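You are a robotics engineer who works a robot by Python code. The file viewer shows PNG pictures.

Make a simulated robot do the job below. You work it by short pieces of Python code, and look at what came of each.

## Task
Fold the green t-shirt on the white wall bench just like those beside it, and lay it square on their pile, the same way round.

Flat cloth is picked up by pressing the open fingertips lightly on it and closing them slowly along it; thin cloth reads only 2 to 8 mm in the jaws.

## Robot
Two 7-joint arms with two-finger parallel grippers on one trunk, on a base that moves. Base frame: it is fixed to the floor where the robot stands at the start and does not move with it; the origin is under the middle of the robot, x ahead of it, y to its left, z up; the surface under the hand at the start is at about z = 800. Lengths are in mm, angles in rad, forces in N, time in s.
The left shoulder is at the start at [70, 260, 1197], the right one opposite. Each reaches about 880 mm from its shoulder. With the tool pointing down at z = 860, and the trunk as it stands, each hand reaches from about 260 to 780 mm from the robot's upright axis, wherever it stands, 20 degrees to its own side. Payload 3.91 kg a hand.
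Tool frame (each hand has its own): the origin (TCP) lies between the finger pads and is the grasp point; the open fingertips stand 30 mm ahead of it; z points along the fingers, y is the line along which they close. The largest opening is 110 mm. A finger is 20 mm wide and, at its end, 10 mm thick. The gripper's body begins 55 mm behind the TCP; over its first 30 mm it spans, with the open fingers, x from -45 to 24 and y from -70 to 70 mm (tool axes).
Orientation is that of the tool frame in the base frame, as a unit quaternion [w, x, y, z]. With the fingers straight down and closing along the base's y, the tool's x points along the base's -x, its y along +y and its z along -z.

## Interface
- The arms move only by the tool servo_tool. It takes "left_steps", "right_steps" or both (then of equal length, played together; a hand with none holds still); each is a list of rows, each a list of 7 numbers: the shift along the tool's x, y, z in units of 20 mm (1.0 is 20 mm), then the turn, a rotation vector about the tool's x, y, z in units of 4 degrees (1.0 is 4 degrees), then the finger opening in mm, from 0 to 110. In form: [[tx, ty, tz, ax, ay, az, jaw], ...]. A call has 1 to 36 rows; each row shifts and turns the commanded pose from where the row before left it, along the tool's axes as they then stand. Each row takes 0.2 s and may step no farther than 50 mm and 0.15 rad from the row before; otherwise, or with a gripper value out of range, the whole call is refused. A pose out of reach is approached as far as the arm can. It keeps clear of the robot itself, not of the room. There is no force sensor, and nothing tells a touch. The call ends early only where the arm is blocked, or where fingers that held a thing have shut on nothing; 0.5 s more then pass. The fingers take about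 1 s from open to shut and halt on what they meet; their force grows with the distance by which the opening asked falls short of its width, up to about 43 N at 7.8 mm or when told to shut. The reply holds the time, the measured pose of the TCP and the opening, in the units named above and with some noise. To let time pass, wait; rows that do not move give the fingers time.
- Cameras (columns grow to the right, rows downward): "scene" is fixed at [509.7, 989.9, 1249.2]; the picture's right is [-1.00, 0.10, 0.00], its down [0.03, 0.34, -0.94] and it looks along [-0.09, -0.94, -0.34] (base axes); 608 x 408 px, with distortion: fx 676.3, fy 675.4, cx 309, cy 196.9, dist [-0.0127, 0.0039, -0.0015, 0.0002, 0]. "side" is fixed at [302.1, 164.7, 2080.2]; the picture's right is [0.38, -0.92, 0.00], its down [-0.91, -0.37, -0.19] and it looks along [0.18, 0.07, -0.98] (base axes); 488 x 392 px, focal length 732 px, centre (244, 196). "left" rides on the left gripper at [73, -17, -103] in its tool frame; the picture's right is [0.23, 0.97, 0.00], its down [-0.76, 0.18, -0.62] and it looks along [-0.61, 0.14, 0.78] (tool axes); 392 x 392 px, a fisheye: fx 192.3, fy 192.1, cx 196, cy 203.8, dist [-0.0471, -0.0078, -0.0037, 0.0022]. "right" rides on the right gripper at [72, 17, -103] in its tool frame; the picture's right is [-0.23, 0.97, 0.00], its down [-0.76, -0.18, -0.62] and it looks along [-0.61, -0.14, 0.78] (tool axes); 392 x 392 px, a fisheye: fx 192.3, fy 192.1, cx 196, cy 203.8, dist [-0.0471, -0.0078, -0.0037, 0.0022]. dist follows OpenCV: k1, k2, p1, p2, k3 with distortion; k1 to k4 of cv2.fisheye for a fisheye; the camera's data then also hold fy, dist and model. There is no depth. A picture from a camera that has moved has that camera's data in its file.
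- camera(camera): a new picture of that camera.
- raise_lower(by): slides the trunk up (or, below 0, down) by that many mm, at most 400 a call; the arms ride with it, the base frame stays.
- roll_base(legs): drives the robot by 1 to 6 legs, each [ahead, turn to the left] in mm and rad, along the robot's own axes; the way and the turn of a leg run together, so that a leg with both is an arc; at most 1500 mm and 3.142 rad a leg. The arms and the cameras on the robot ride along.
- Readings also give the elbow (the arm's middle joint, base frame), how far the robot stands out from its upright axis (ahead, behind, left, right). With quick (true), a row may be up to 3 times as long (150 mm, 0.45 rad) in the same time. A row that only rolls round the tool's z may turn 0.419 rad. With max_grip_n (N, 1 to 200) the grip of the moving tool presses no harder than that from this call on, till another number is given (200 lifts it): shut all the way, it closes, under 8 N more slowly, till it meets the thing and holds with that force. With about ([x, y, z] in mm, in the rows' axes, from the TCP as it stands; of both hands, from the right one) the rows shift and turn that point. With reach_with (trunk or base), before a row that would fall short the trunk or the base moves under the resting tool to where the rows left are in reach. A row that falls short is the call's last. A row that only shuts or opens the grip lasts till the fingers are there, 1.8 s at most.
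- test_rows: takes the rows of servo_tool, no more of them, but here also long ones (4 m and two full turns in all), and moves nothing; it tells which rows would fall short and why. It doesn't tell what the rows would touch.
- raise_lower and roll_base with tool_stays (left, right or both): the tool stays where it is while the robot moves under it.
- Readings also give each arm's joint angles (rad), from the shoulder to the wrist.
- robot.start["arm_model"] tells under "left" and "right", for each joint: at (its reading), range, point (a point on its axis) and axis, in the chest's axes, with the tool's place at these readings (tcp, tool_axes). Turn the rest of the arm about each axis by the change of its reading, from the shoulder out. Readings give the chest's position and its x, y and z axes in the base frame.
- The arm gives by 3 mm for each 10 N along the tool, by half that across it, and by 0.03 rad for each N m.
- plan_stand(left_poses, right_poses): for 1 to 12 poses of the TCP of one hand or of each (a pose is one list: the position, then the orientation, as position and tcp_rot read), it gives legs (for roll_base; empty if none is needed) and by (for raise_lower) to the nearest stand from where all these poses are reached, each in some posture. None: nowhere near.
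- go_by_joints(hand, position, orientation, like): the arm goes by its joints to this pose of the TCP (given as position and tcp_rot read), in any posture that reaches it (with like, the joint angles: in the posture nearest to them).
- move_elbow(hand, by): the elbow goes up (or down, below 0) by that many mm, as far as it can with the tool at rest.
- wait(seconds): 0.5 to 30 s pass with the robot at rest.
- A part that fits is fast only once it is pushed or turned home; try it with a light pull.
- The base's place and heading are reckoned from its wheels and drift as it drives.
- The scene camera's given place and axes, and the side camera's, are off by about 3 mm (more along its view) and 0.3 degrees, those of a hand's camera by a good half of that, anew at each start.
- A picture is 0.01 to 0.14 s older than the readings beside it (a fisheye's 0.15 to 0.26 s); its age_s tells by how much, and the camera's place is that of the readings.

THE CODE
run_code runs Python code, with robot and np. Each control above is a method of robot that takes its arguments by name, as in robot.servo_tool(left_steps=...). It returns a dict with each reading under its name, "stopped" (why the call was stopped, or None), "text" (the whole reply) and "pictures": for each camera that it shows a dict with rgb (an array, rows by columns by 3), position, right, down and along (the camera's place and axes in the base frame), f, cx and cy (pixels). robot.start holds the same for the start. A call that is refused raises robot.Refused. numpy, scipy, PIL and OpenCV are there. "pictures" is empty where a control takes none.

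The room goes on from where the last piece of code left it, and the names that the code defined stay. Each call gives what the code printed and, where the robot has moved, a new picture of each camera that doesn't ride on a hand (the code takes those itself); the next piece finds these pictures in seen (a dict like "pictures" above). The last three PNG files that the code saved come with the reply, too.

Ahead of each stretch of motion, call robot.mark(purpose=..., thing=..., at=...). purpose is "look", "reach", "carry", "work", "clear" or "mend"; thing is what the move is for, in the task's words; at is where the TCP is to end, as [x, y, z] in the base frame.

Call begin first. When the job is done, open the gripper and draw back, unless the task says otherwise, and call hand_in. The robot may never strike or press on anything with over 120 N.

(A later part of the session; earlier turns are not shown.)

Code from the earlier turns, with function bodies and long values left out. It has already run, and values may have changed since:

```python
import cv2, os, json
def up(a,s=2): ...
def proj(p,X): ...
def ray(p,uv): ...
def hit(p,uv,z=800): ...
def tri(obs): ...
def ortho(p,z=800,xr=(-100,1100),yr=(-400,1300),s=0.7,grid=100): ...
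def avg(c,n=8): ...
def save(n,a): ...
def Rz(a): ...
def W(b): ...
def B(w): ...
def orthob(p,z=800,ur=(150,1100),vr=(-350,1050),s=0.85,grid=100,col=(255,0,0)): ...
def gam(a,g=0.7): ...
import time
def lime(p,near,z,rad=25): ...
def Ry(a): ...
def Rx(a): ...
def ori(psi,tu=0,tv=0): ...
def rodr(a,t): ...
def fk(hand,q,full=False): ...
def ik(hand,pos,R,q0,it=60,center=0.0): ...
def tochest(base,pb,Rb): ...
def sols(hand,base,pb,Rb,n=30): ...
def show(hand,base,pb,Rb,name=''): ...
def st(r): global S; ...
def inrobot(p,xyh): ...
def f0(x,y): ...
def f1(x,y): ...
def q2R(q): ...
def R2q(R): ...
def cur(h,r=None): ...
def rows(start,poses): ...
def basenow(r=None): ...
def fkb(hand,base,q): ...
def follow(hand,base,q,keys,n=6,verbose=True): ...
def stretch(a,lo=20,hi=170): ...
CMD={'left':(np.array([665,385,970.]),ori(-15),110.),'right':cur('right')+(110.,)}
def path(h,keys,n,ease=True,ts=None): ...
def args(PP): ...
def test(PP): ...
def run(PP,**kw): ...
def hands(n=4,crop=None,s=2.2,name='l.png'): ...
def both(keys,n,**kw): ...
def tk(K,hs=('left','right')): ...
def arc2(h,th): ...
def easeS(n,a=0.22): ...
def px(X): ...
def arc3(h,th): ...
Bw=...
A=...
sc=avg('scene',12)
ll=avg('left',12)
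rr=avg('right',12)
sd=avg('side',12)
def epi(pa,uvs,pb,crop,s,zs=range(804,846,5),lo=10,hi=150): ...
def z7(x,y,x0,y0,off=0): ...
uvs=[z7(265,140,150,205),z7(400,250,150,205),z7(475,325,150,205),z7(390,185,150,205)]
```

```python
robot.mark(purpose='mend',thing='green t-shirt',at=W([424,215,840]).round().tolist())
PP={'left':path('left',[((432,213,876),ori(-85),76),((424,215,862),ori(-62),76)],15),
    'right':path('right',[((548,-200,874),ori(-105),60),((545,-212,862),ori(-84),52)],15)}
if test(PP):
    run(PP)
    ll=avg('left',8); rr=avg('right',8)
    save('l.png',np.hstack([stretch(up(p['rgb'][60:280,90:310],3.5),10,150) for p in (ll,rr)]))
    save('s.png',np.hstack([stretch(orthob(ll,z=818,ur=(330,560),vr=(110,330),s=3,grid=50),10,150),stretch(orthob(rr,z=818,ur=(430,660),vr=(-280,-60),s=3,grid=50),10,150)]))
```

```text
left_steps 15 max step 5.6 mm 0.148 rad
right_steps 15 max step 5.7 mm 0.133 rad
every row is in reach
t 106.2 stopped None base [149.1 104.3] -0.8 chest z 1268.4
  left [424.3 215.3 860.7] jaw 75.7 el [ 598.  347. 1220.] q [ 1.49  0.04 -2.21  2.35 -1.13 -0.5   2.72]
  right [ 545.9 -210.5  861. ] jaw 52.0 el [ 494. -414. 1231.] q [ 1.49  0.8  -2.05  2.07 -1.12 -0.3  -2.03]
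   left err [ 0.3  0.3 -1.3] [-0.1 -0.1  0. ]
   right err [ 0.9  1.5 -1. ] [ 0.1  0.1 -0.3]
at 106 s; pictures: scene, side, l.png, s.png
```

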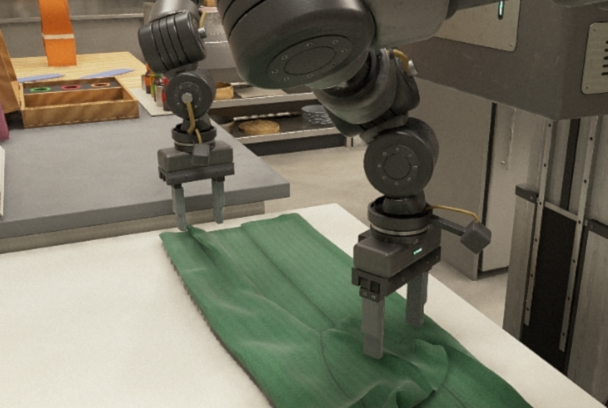

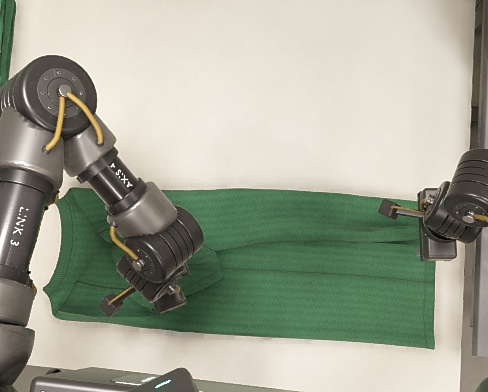

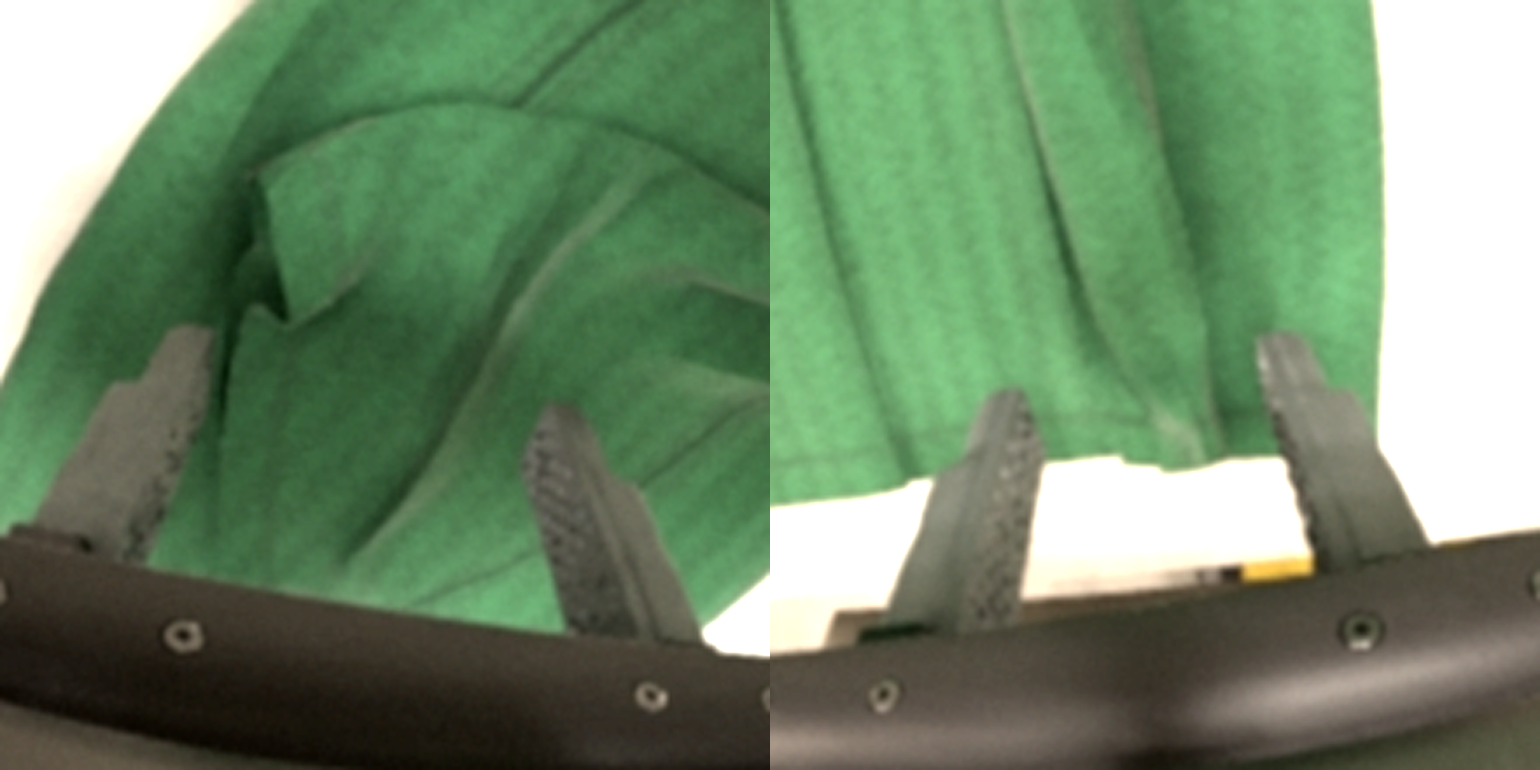

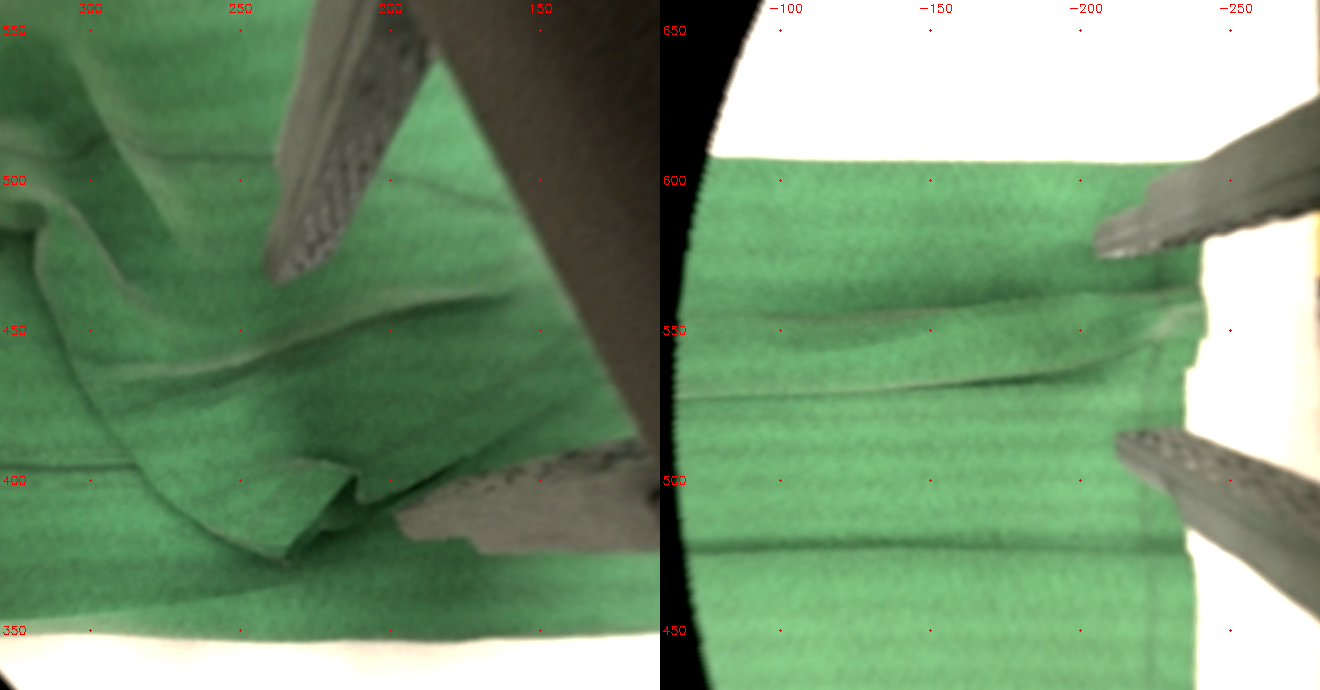

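```python
PP={'left':path('left',[((421,213.5,839.5),ori(-62,2.6,1.4),88)],4),'right':path('right',[((548,-215,838),ori(-84),52)],4)}
jl=[88,80,72,64,56,48,40,32,24,16,0]; jr=[52,52,48,44,39,34,29,24,19,14,0]
PP['left']+=[PP['left'][-1][:2]+(j,) for j in jl]; PP['right']+=[PP['right'][-1][:2]+(j,) for j in jr]
if test(PP):
    run(PP)
    ll=avg('left',8); rr=avg('right',8); sc=avg('scene',8)
    save('l.png',np.hstack([stretch(up(p['rgb'][60:280,90:310],3.5),10,150) for p in (ll,rr)]))
    save('r.png',np.hstack([stretch(up(sc['rgb'][195:305,150:260],7),20,180),stretch(up(sc['rgb'][298:408,300:470],7),20,180)]))
```

```text
left_steps 15 max step 7.2 mm 0.016 rad
right_steps 15 max step 7.8 mm 0.000 rad
every row is in reach
t 116.3 stopped None base [149.1 104.3] -0.8 chest z 1268.4
  left [420.9 213.3 838.9] jaw 8.1 el [ 592.  324. 1198.] q [ 1.44 -0.02 -2.26  2.31 -1.17 -0.57  2.78]
  right [ 548.8 -213.7  837.1] jaw 4.7 el [ 493. -413. 1215.] q [ 1.43  0.79 -2.05  2.01 -1.07 -0.32 -2.09]
   left err [-0.1 -0.2 -0.6] [-0.1 -0.2 -0.1]
   right err [ 0.8  1.3 -0.9] [ 0.2  0.1 -0.3]
at 116 s; pictures: scene, side, l.png, r.png
```

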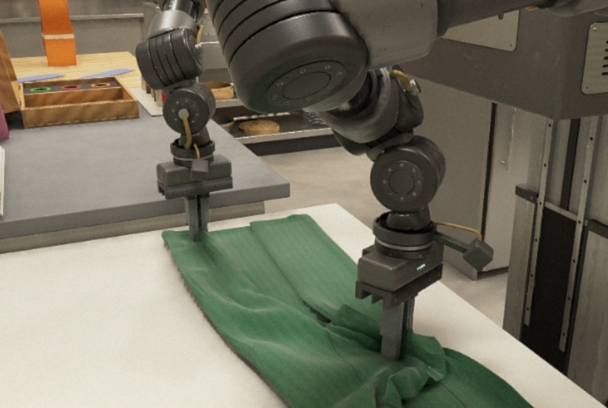

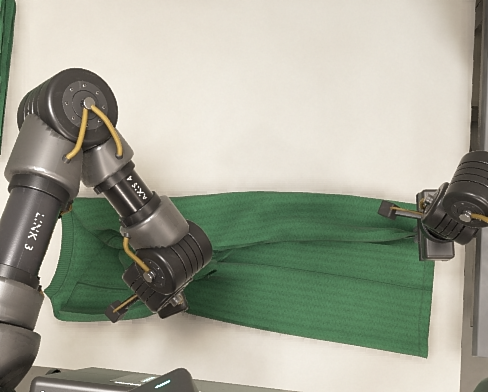

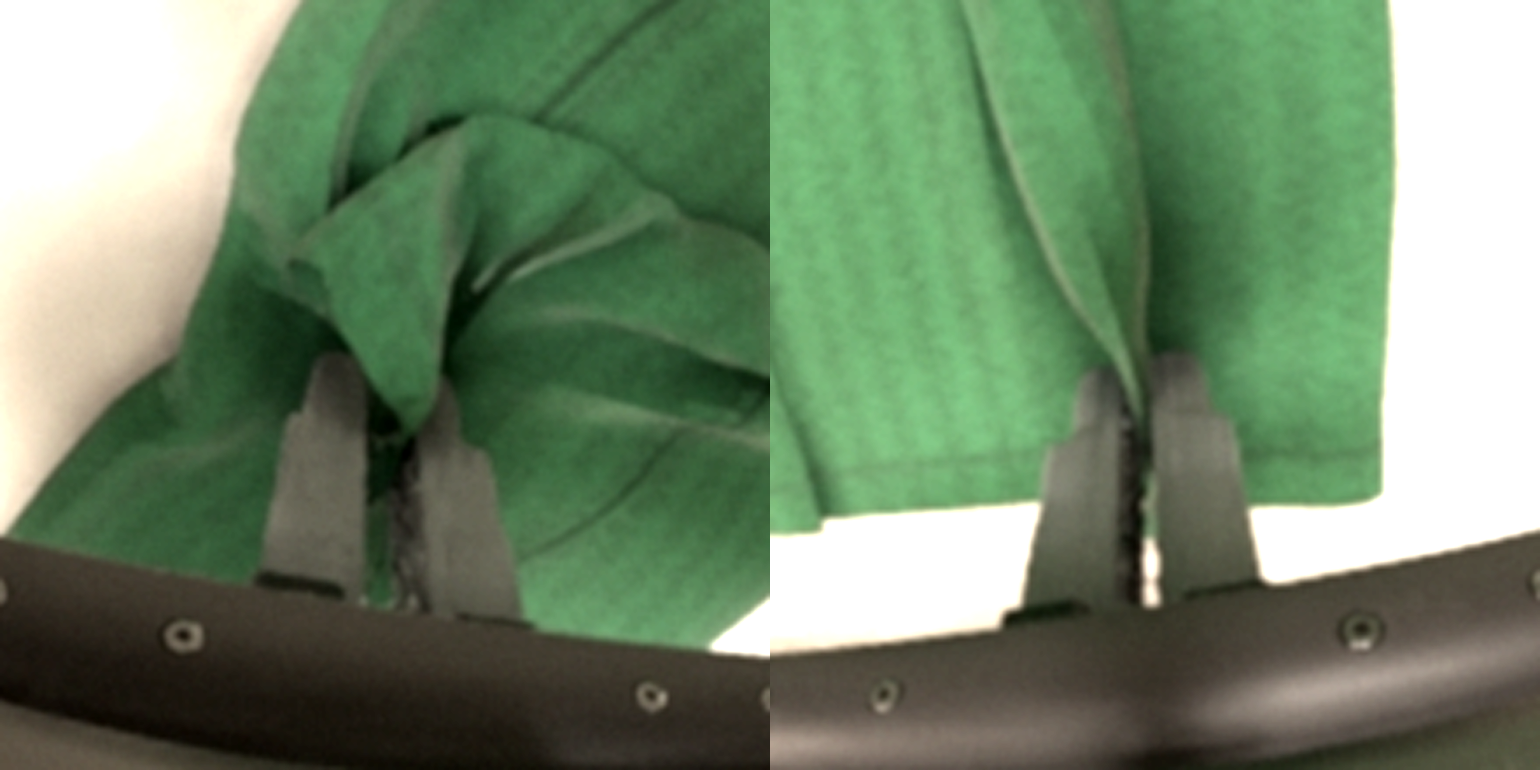

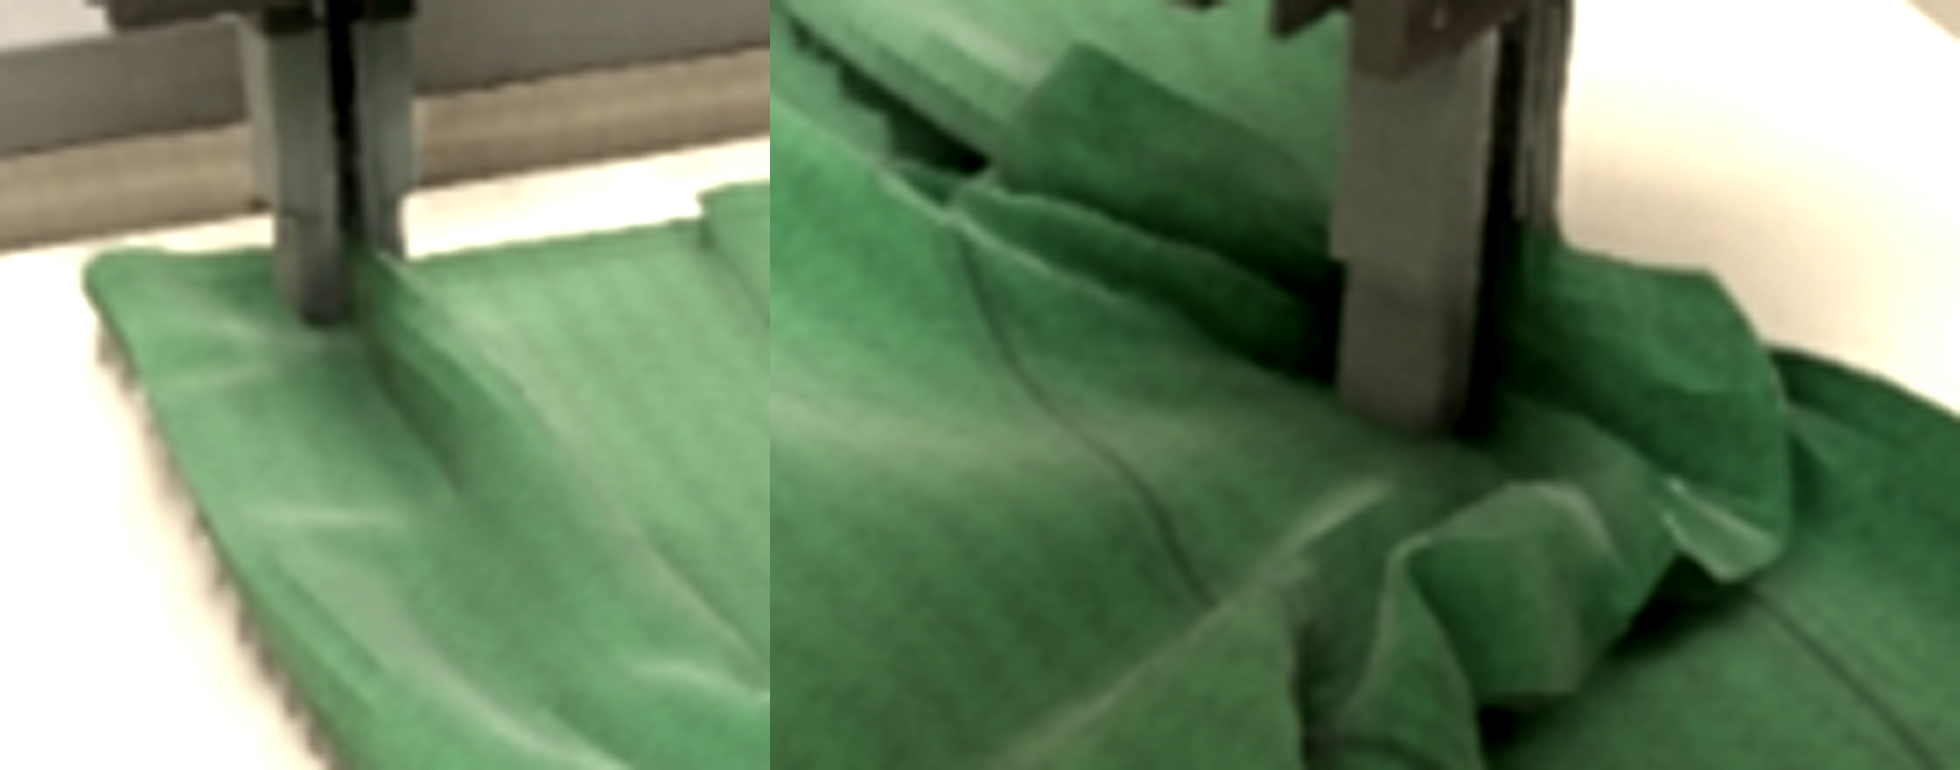

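```python
PP={'left':path('left',[((432,217,878),ori(-66),0)],5),'right':path('right',[((553,-215,858),ori(-85),0)],5)}
run(PP)
ll=avg('left',8); sc=avg('scene',8); sd=avg('side',6)
save('l.png',stretch(up(ll['rgb'],2.6),10,150))
save('r.png',stretch(up(sc['rgb'][268:408,280:500],6),20,180))
save('s.png',orthob(sd,z=806,ur=(250,750),vr=(-330,560),s=1.35))
```

```text
t 117.9 stopped None base [149.1 104.3] -0.8 chest z 1268.4
  left [432.  217.2 876.8] jaw 8.1 el [ 600.  353. 1237.] q [ 1.53  0.06 -2.18  2.37 -1.14 -0.45  2.66]
  right [ 553.5 -213.4  857.5] jaw 4.7 el [ 493. -415. 1228.] q [ 1.48  0.8  -2.03  2.04 -1.11 -0.28 -2.06]
   left err [-0.   0.2 -1.2] [ 0.1 -0.1 -0.1]
   right err [ 0.5  1.6 -0.5] [0.3 0.1 0.2]
at 118 s; pictures: scene, side, l.png, r.png, s.png
```

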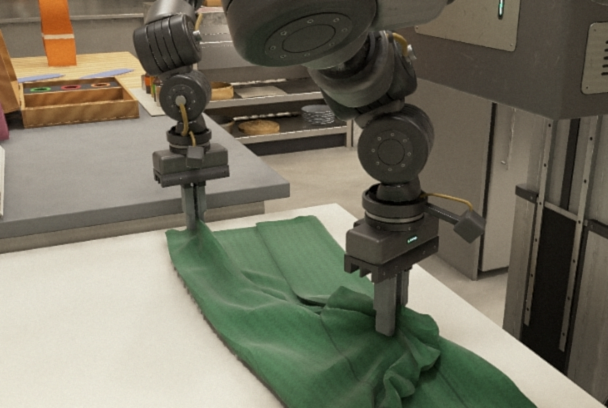

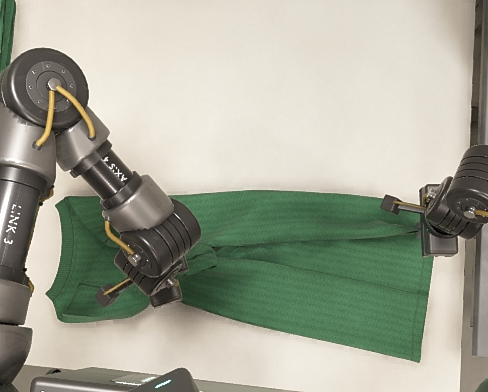

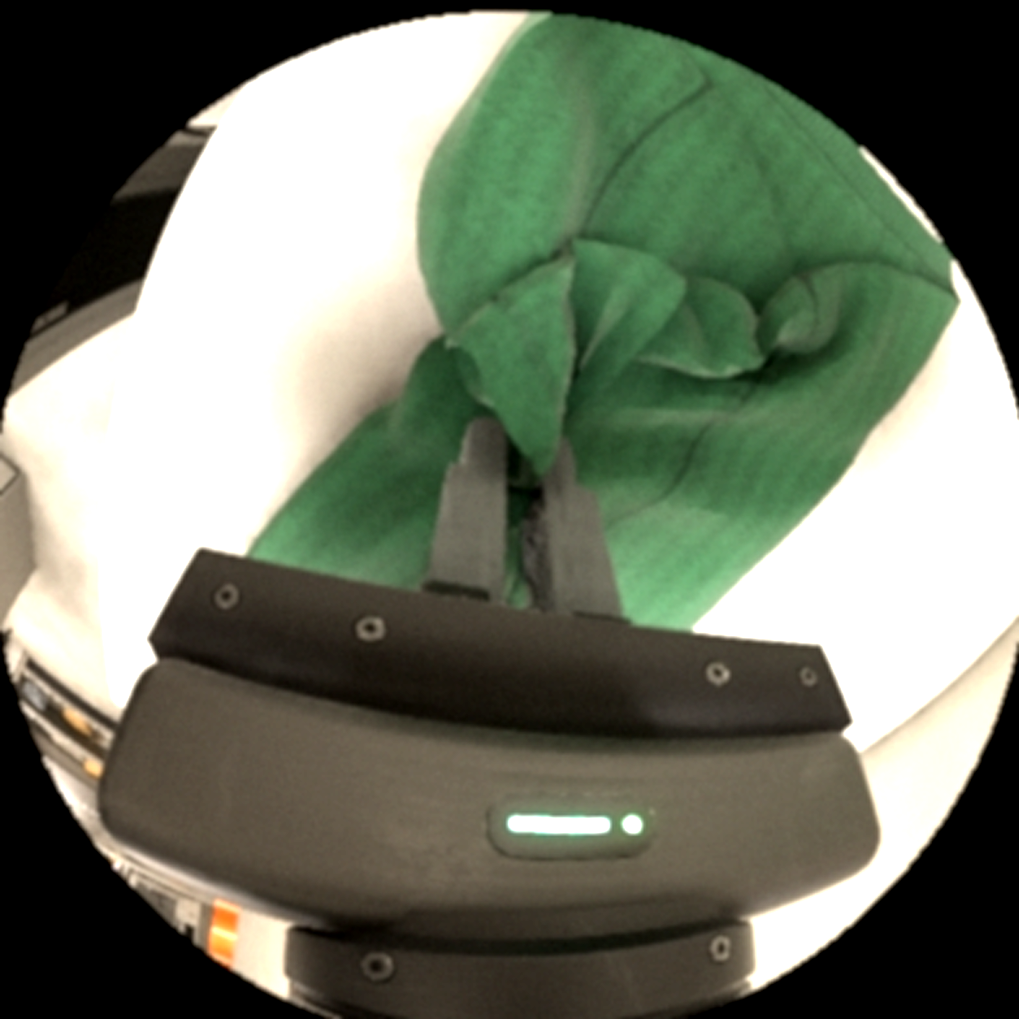

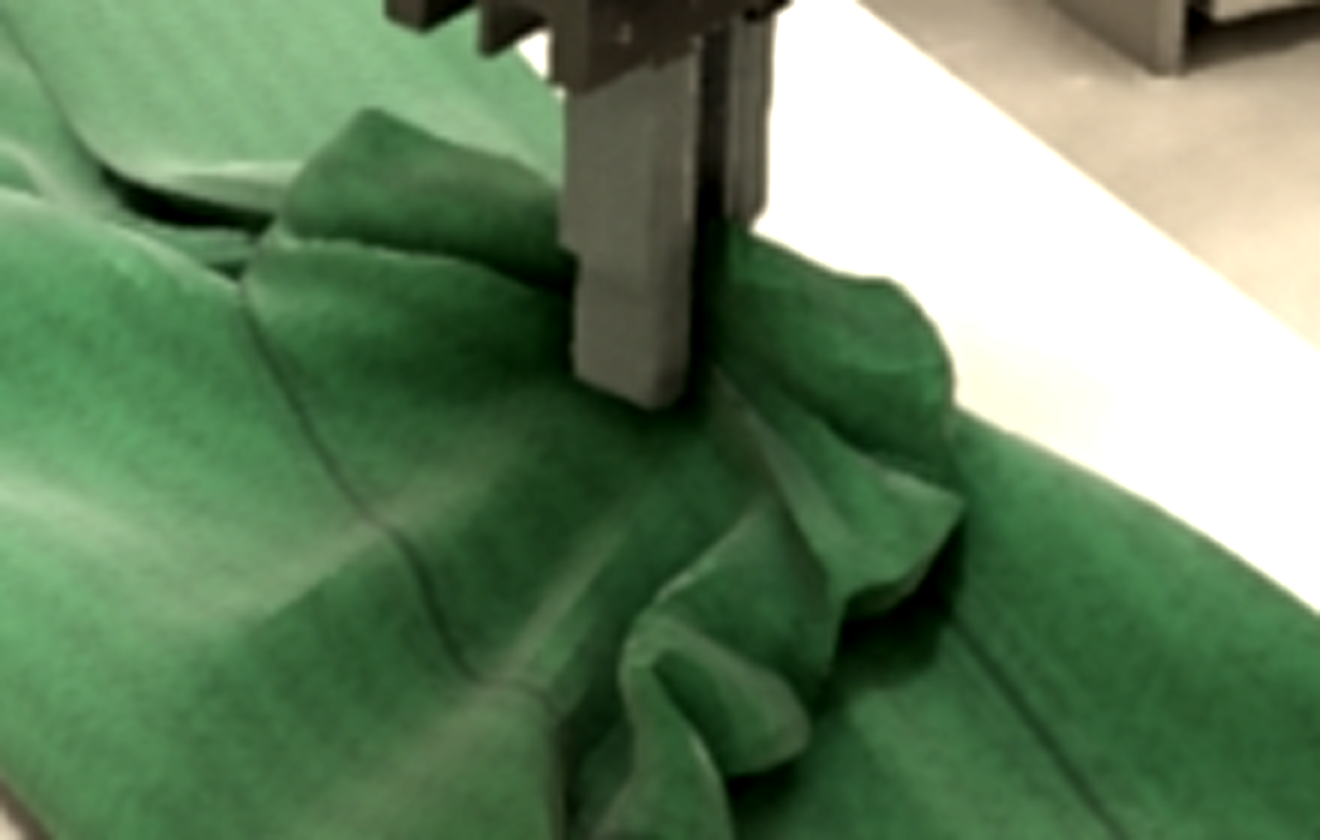

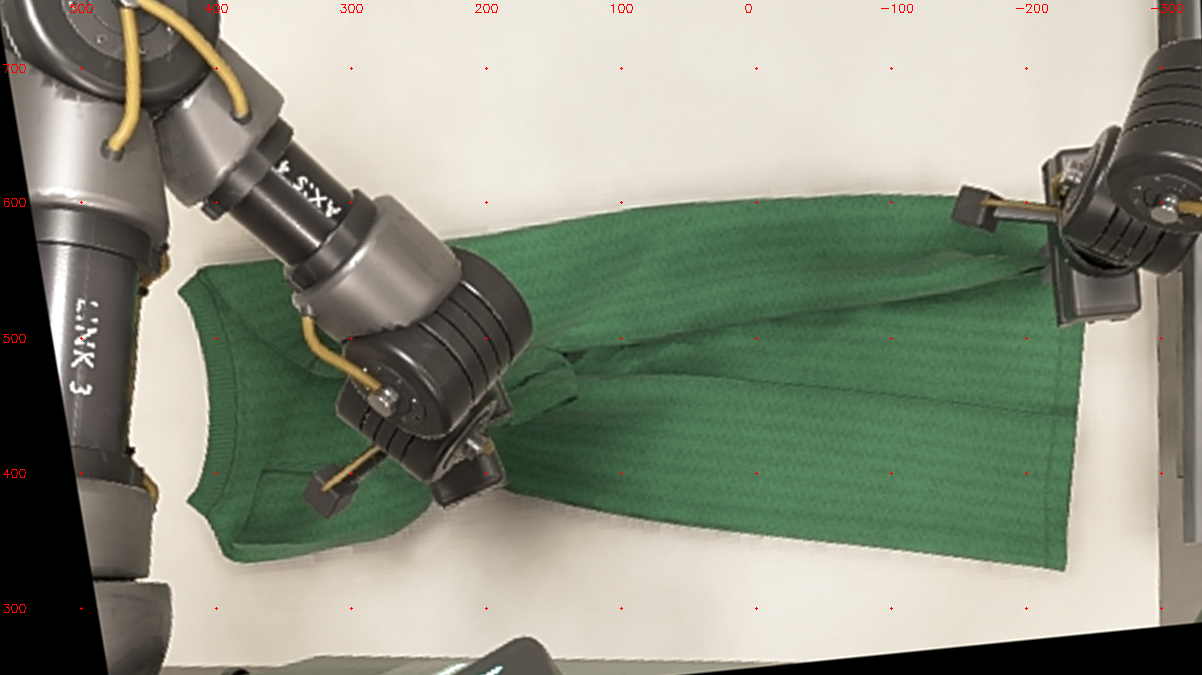

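```python
PL=path('left',[((418,211,845),ori(-64),0)],4)
pl=PL[-1][0]
PL+=[(pl+[0,0,1],ori(-64),30),(pl+[0,0,6],ori(-64),56),(pl+[0,2,22],ori(-66),60),(pl+[0,10,48],ori(-70),56),(pl+[0,26,72],ori(-76),50)]
keep=dict(CMD); CMD['left']=PL[-1]
PL+=path('left',[((400,300,935),ori(-85),44),((372,370,915),ori(-90),44)],14)
CMD.update(keep)
PR=[CMD['right']]*6+path('right',[((600,-212,898),ori(-90),0),((655,-206,872),ori(-92),0),((680,-203,842),ori(-94),0)],11)
pr=PR[-1][0]
PR+=[(pr+[0,0,1],ori(-94),26),(pr+[0,0,8],ori(-94),44),(pr+[-3,0,30],ori(-93),44),(pr+[-18,0,55],ori(-92),44),(pr+[-45,0,72],ori(-91),44),(pr+[-75,0,80],ori(-90),44)]
print(len(PL),len(PR))
PP={'left':PL,'right':PR}
if test(PP):
    run(PP); time.sleep(1)
    P12=hands(s=2)
    save('s.png',orthob(avg('side',6),z=806,ur=(250,800),vr=(-330,560),s=1.35))
    save('r.png',stretch(up(avg('scene',8)['rgb'][200:408,60:560],3),20,180))
```

```text
23 23
left_steps 23 max step 28.8 mm 0.105 rad
right_steps 23 max step 31.9 mm 0.027 rad
left hand would fall short: row 11, 12, 13, 14, 15, 16, 17, 18, 19, 20, 21, 23 (row 11: joint 3, 4 at its end (1 is at the shoulder); short by 8.0 mm and 0.017 rad; the last pose is in reach with the trunk moved by 100.0 mm; with reach_with the robot looks for a place from which the rows are in reach)
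at 118 s; pictures: scene, side
```

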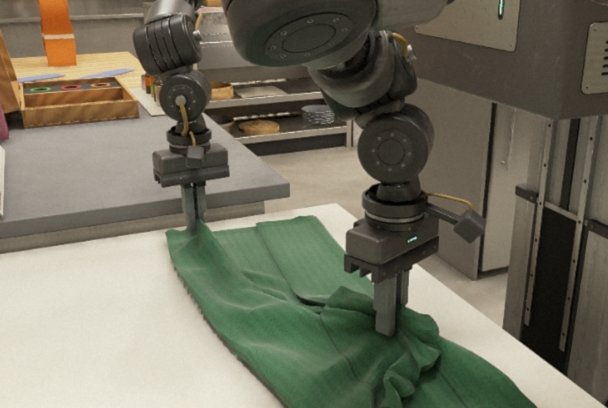

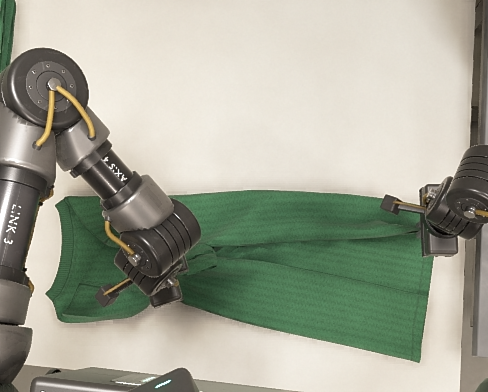

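```python
PL=PL[:7]+[(pl+[0,3,36],ori(-68),56)]; PL+=[PL[-1]]*12
PP={'left':PL,'right':PR[:20]}
if test(PP):
    run(PP)
    r=robot.raise_lower(by=130); st(r)
    for h in CMD: CMD[h]=(cur(h)[0],CMD[h][1],CMD[h][2])
    P12=hands(s=2)
    save('s.png',orthob(avg('side',6),z=806,ur=(250,800),vr=(-330,560),s=1.35))
    save('r.png',stretch(up(avg('scene',8)['rgb'][200:408,60:560],3),20,180))
```

```text
left_steps 20 max step 16.1 mm 0.035 rad
right_steps 20 max step 22.2 mm 0.027 rad
every row is in reach
t 122.8 stopped None base [149.1 104.3] -0.8 chest z 1267.9
  left [417.4 214.1 879.1] jaw 56.4 el [ 599.  334. 1236.] q [ 1.54  0.01 -2.19  2.41 -1.15 -0.48  2.71]
  right [ 677.4 -202.4  871.2] jaw 43.7 el [ 537. -359. 1239.] q [ 1.52  0.61 -1.98  1.58 -1.13 -0.04 -2.14]
   left err [-0.6  0.1 -1.9] [ 0.1 -0.2 -0. ]
   right err [ 0.4  0.6 -0.8] [0.  0.2 0. ]
t 124.9 stopped None base [149.1 104.3] -0.8 chest z 1397.0
  left [ 418.2  214.1 1009.2] jaw 56.4 el [ 599.  334. 1367.] q [ 1.54  0.01 -2.19  2.41 -1.15 -0.48  2.71]
  right [ 678.3 -202.6 1000.5] jaw 43.7 el [ 537. -357. 1372.] q [ 1.53  0.61 -2.    1.58 -1.12 -0.03 -2.13]
at 125 s; pictures: scene, side, l.png, s.png, r.png
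```

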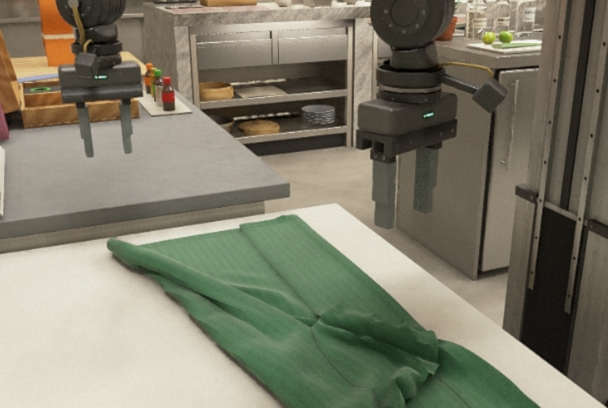

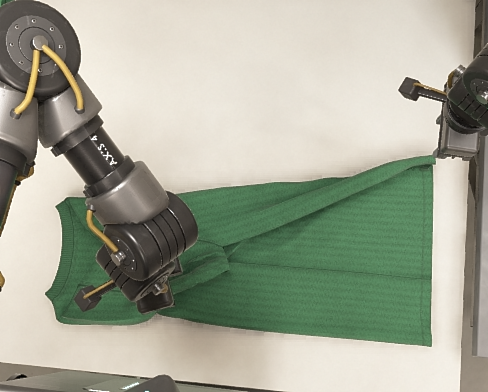

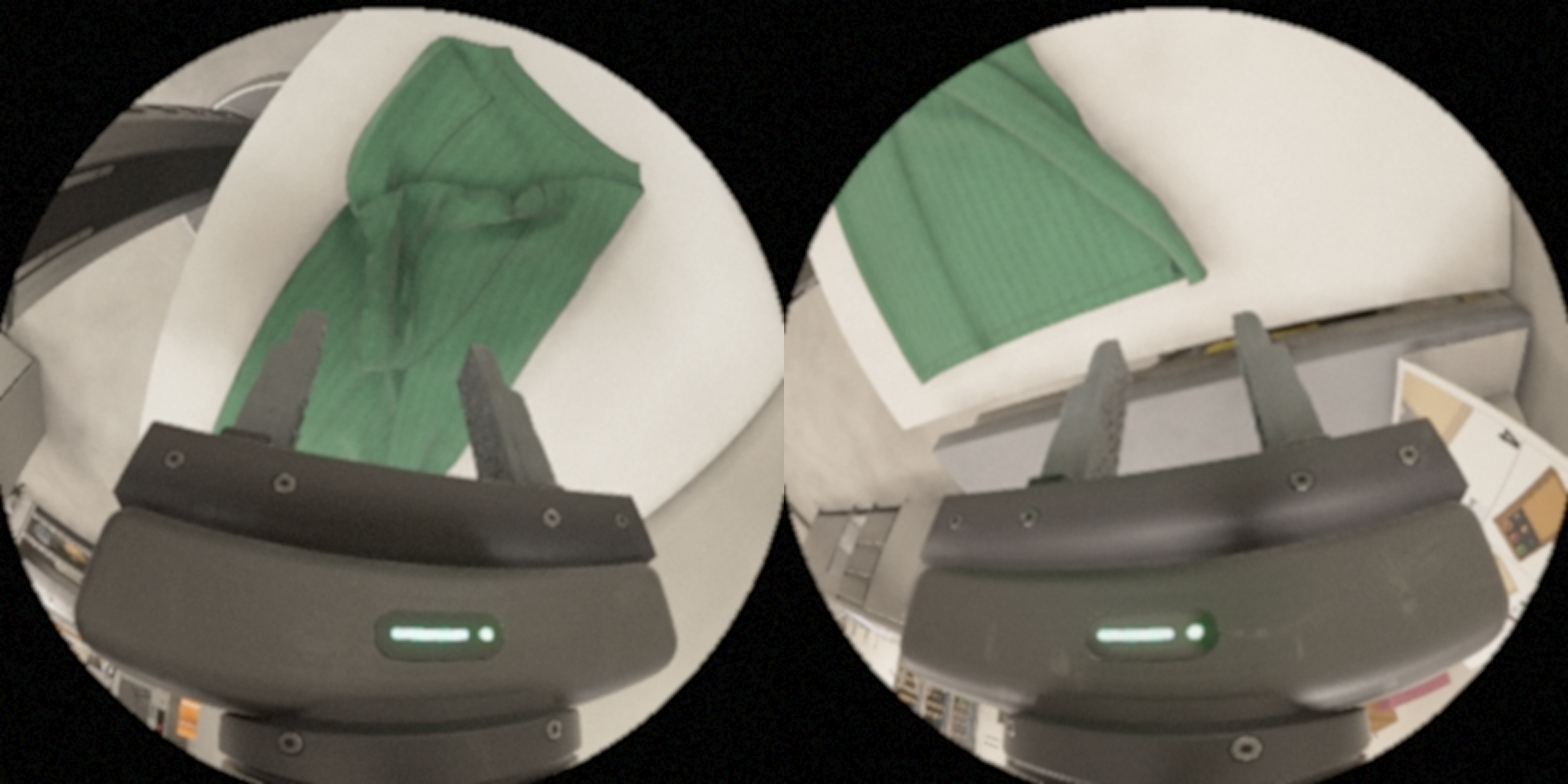

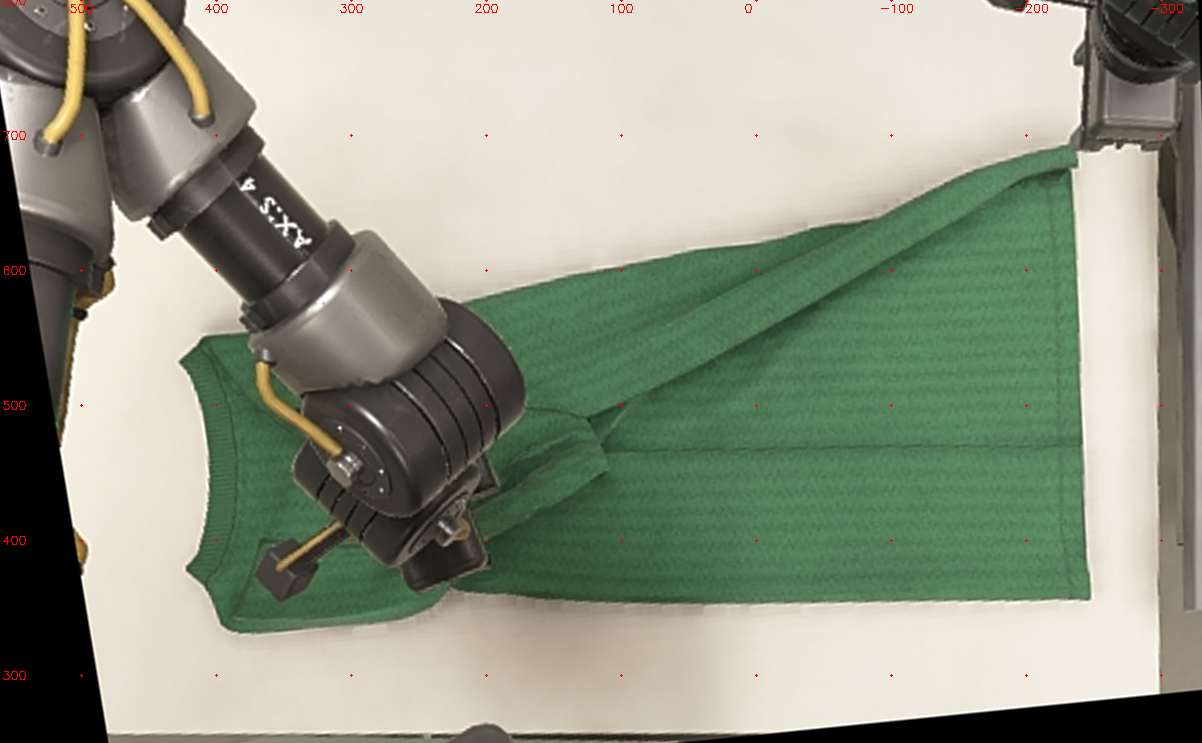

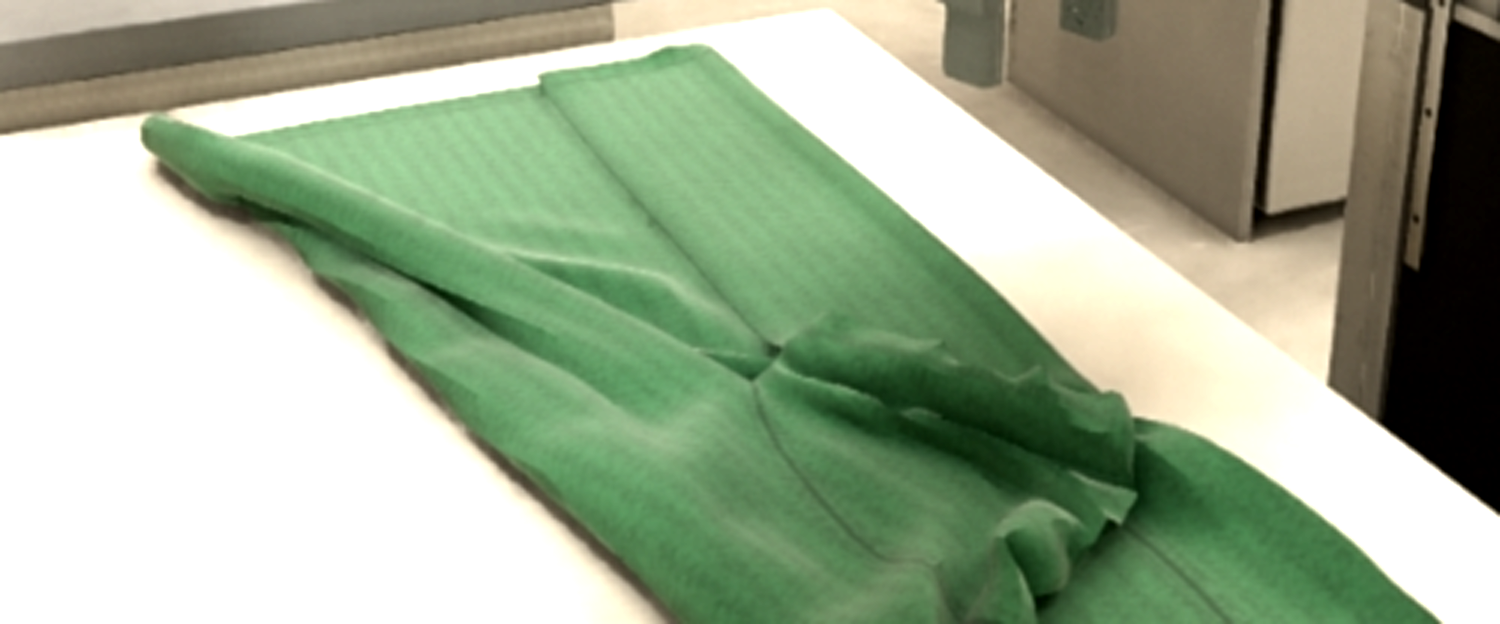

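```python
robot.mark(purpose='mend',thing='green t-shirt',at=W([348,372,832]).round().tolist())
PP={'left':path('left',[((375,330,930),ori(-84,3),44),((348,372,860),ori(-90,5),38)],15),
    'right':path('right',[((440,-222,925),ori(-90,3),42),((371,-226,860),ori(-90,5),38)],15)}
ok=test(PP)
print(robot.test_rows(right_steps=rows(CMD['right'][:2],[((440,-222,925),ori(-90,3),42),((371,-226,860),ori(-90,5),38),((371,-226,831),ori(-90,5),38),((550,-226,1010),ori(-90,5),38),((760,-226,1350),ori(-90,10),38)]),
   left_steps=rows(CMD['left'][:2],[((375,330,930),ori(-84,3),44),((348,372,860),ori(-90,5),38),((348,372,831),ori(-90,5),38),((550,400,1010),ori(-90,5),38),((760,400,1350),ori(-90,10),38)]))['text'])
if ok:
    run(PP)
    ll=avg('left',8); rr=avg('right',8)
    save('l.png',np.hstack([stretch(up(p['rgb'][60:280,90:310],3.5),10,150) for p in (ll,rr)]))
    save('s.png',np.hstack([stretch(orthob(ll,z=810,ur=(290,470),vr=(270,450),s=4,grid=20),10,150),stretch(orthob(rr,z=808,ur=(310,490),vr=(-290,-110),s=4,grid=20),10,150)]))
    save('r.png',orthob(avg('side',6),z=806,ur=(250,800),vr=(-330,560),s=1.35))
```

```text
left_steps 15 max step 20.3 mm 0.038 rad
right_steps 15 max step 30.6 mm 0.011 rad
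every row is in reach
every row is in reach
t 128.6 stopped None base [149.1 104.3] -0.8 chest z 1397.7
  left [348.4 372.6 860.7] jaw 38.2 el [ 436.  602. 1198.] q [ 0.87  0.77 -2.13  2.22 -0.81 -1.09  1.18]
  right [ 370.4 -225.7  860.3] jaw 37.7 el [ 394. -456. 1241.] q [ 0.93  0.95 -2.15  2.17 -0.58 -0.93 -2.33]
   left err [0.4 0.6 0.7] [ 0.2 -0.   0.1]
   right err [-0.6  0.3  0.3] [0.1 0.1 0. ]
at 129 s; pictures: scene, side, l.png, s.png, r.png
```

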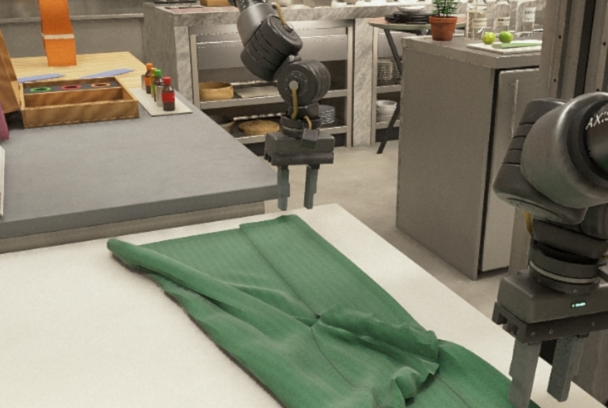

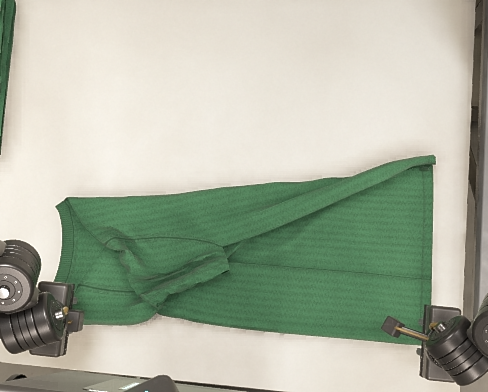

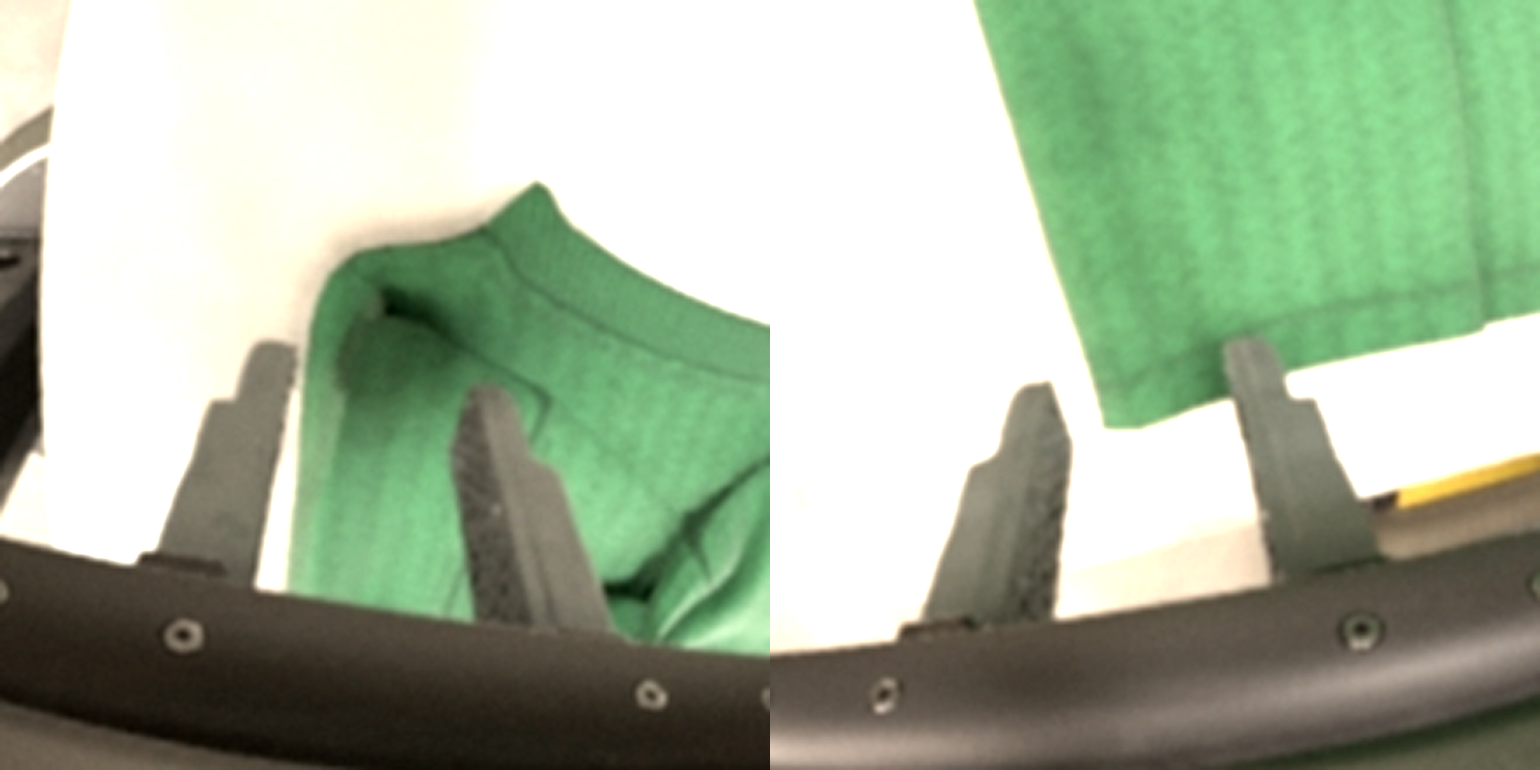

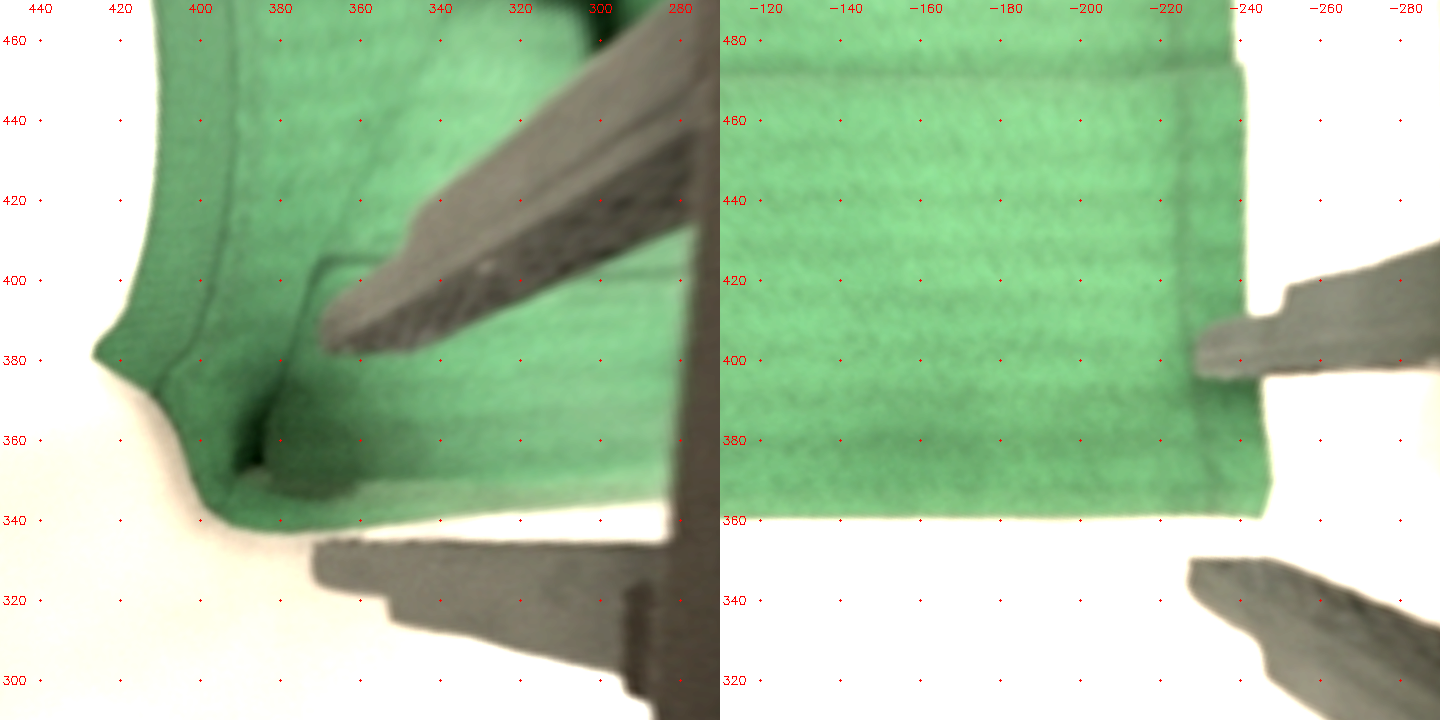

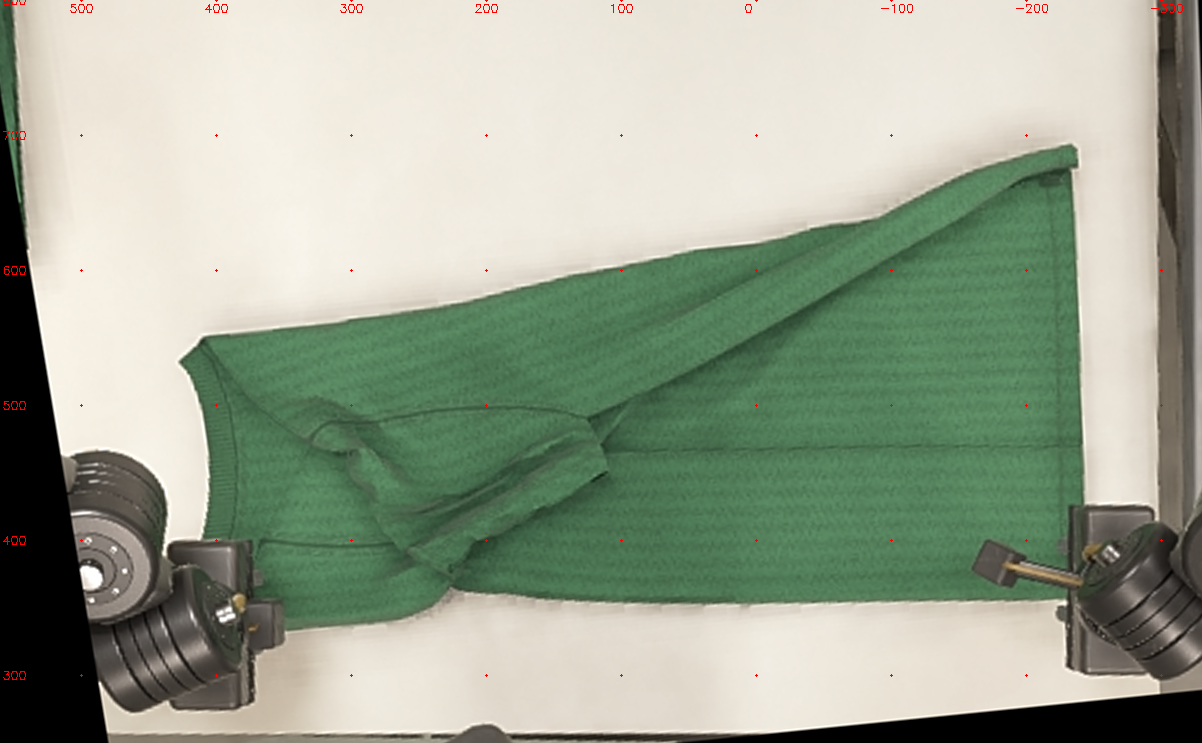

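```python
PP={'left':path('left',[((346.5,369,833),ori(-90,5),38)],5),'right':path('right',[((372,-226,831),ori(-90,5),40)],5)}
js=[36,32,28,24,20,16,12,0]
for h in PP: PP[h]+=[PP[h][-1]]+[PP[h][-1][:2]+(j-2 if (h=='left' and j) else j,) for j in js if j!=12]
if test(PP):
    run(PP)
    ll=avg('left',8); rr=avg('right',8)
    save('l.png',np.hstack([stretch(up(p['rgb'][60:280,90:310],3.5),10,150) for p in (ll,rr)]))
    save('r.png',stretch(up(avg('scene',8)['rgb'][170:270,220:340],7),20,180))
```

```text
left_steps 13 max step 6.9 mm 0.000 rad
right_steps 13 max step 7.4 mm 0.000 rad
every row is in reach
t 137.3 stopped None base [149.1 104.3] -0.8 chest z 1397.7
  left [346.7 369.5 834.2] jaw 4.9 el [ 423.  602. 1186.] q [ 0.81  0.77 -2.12  2.13 -0.65 -1.07  1.  ]
  right [ 371.6 -224.9  833.4] jaw 7.0 el [ 388. -451. 1226.] q [ 0.87  0.93 -2.14  2.08 -0.47 -0.91 -2.44]
   left err [0.2 0.5 1.2] [0.1 0.1 0.2]
   right err [-0.4  1.1  2.4] [ 0.3 -0.4  0. ]
at 137 s; pictures: scene, side, l.png, r.png
```

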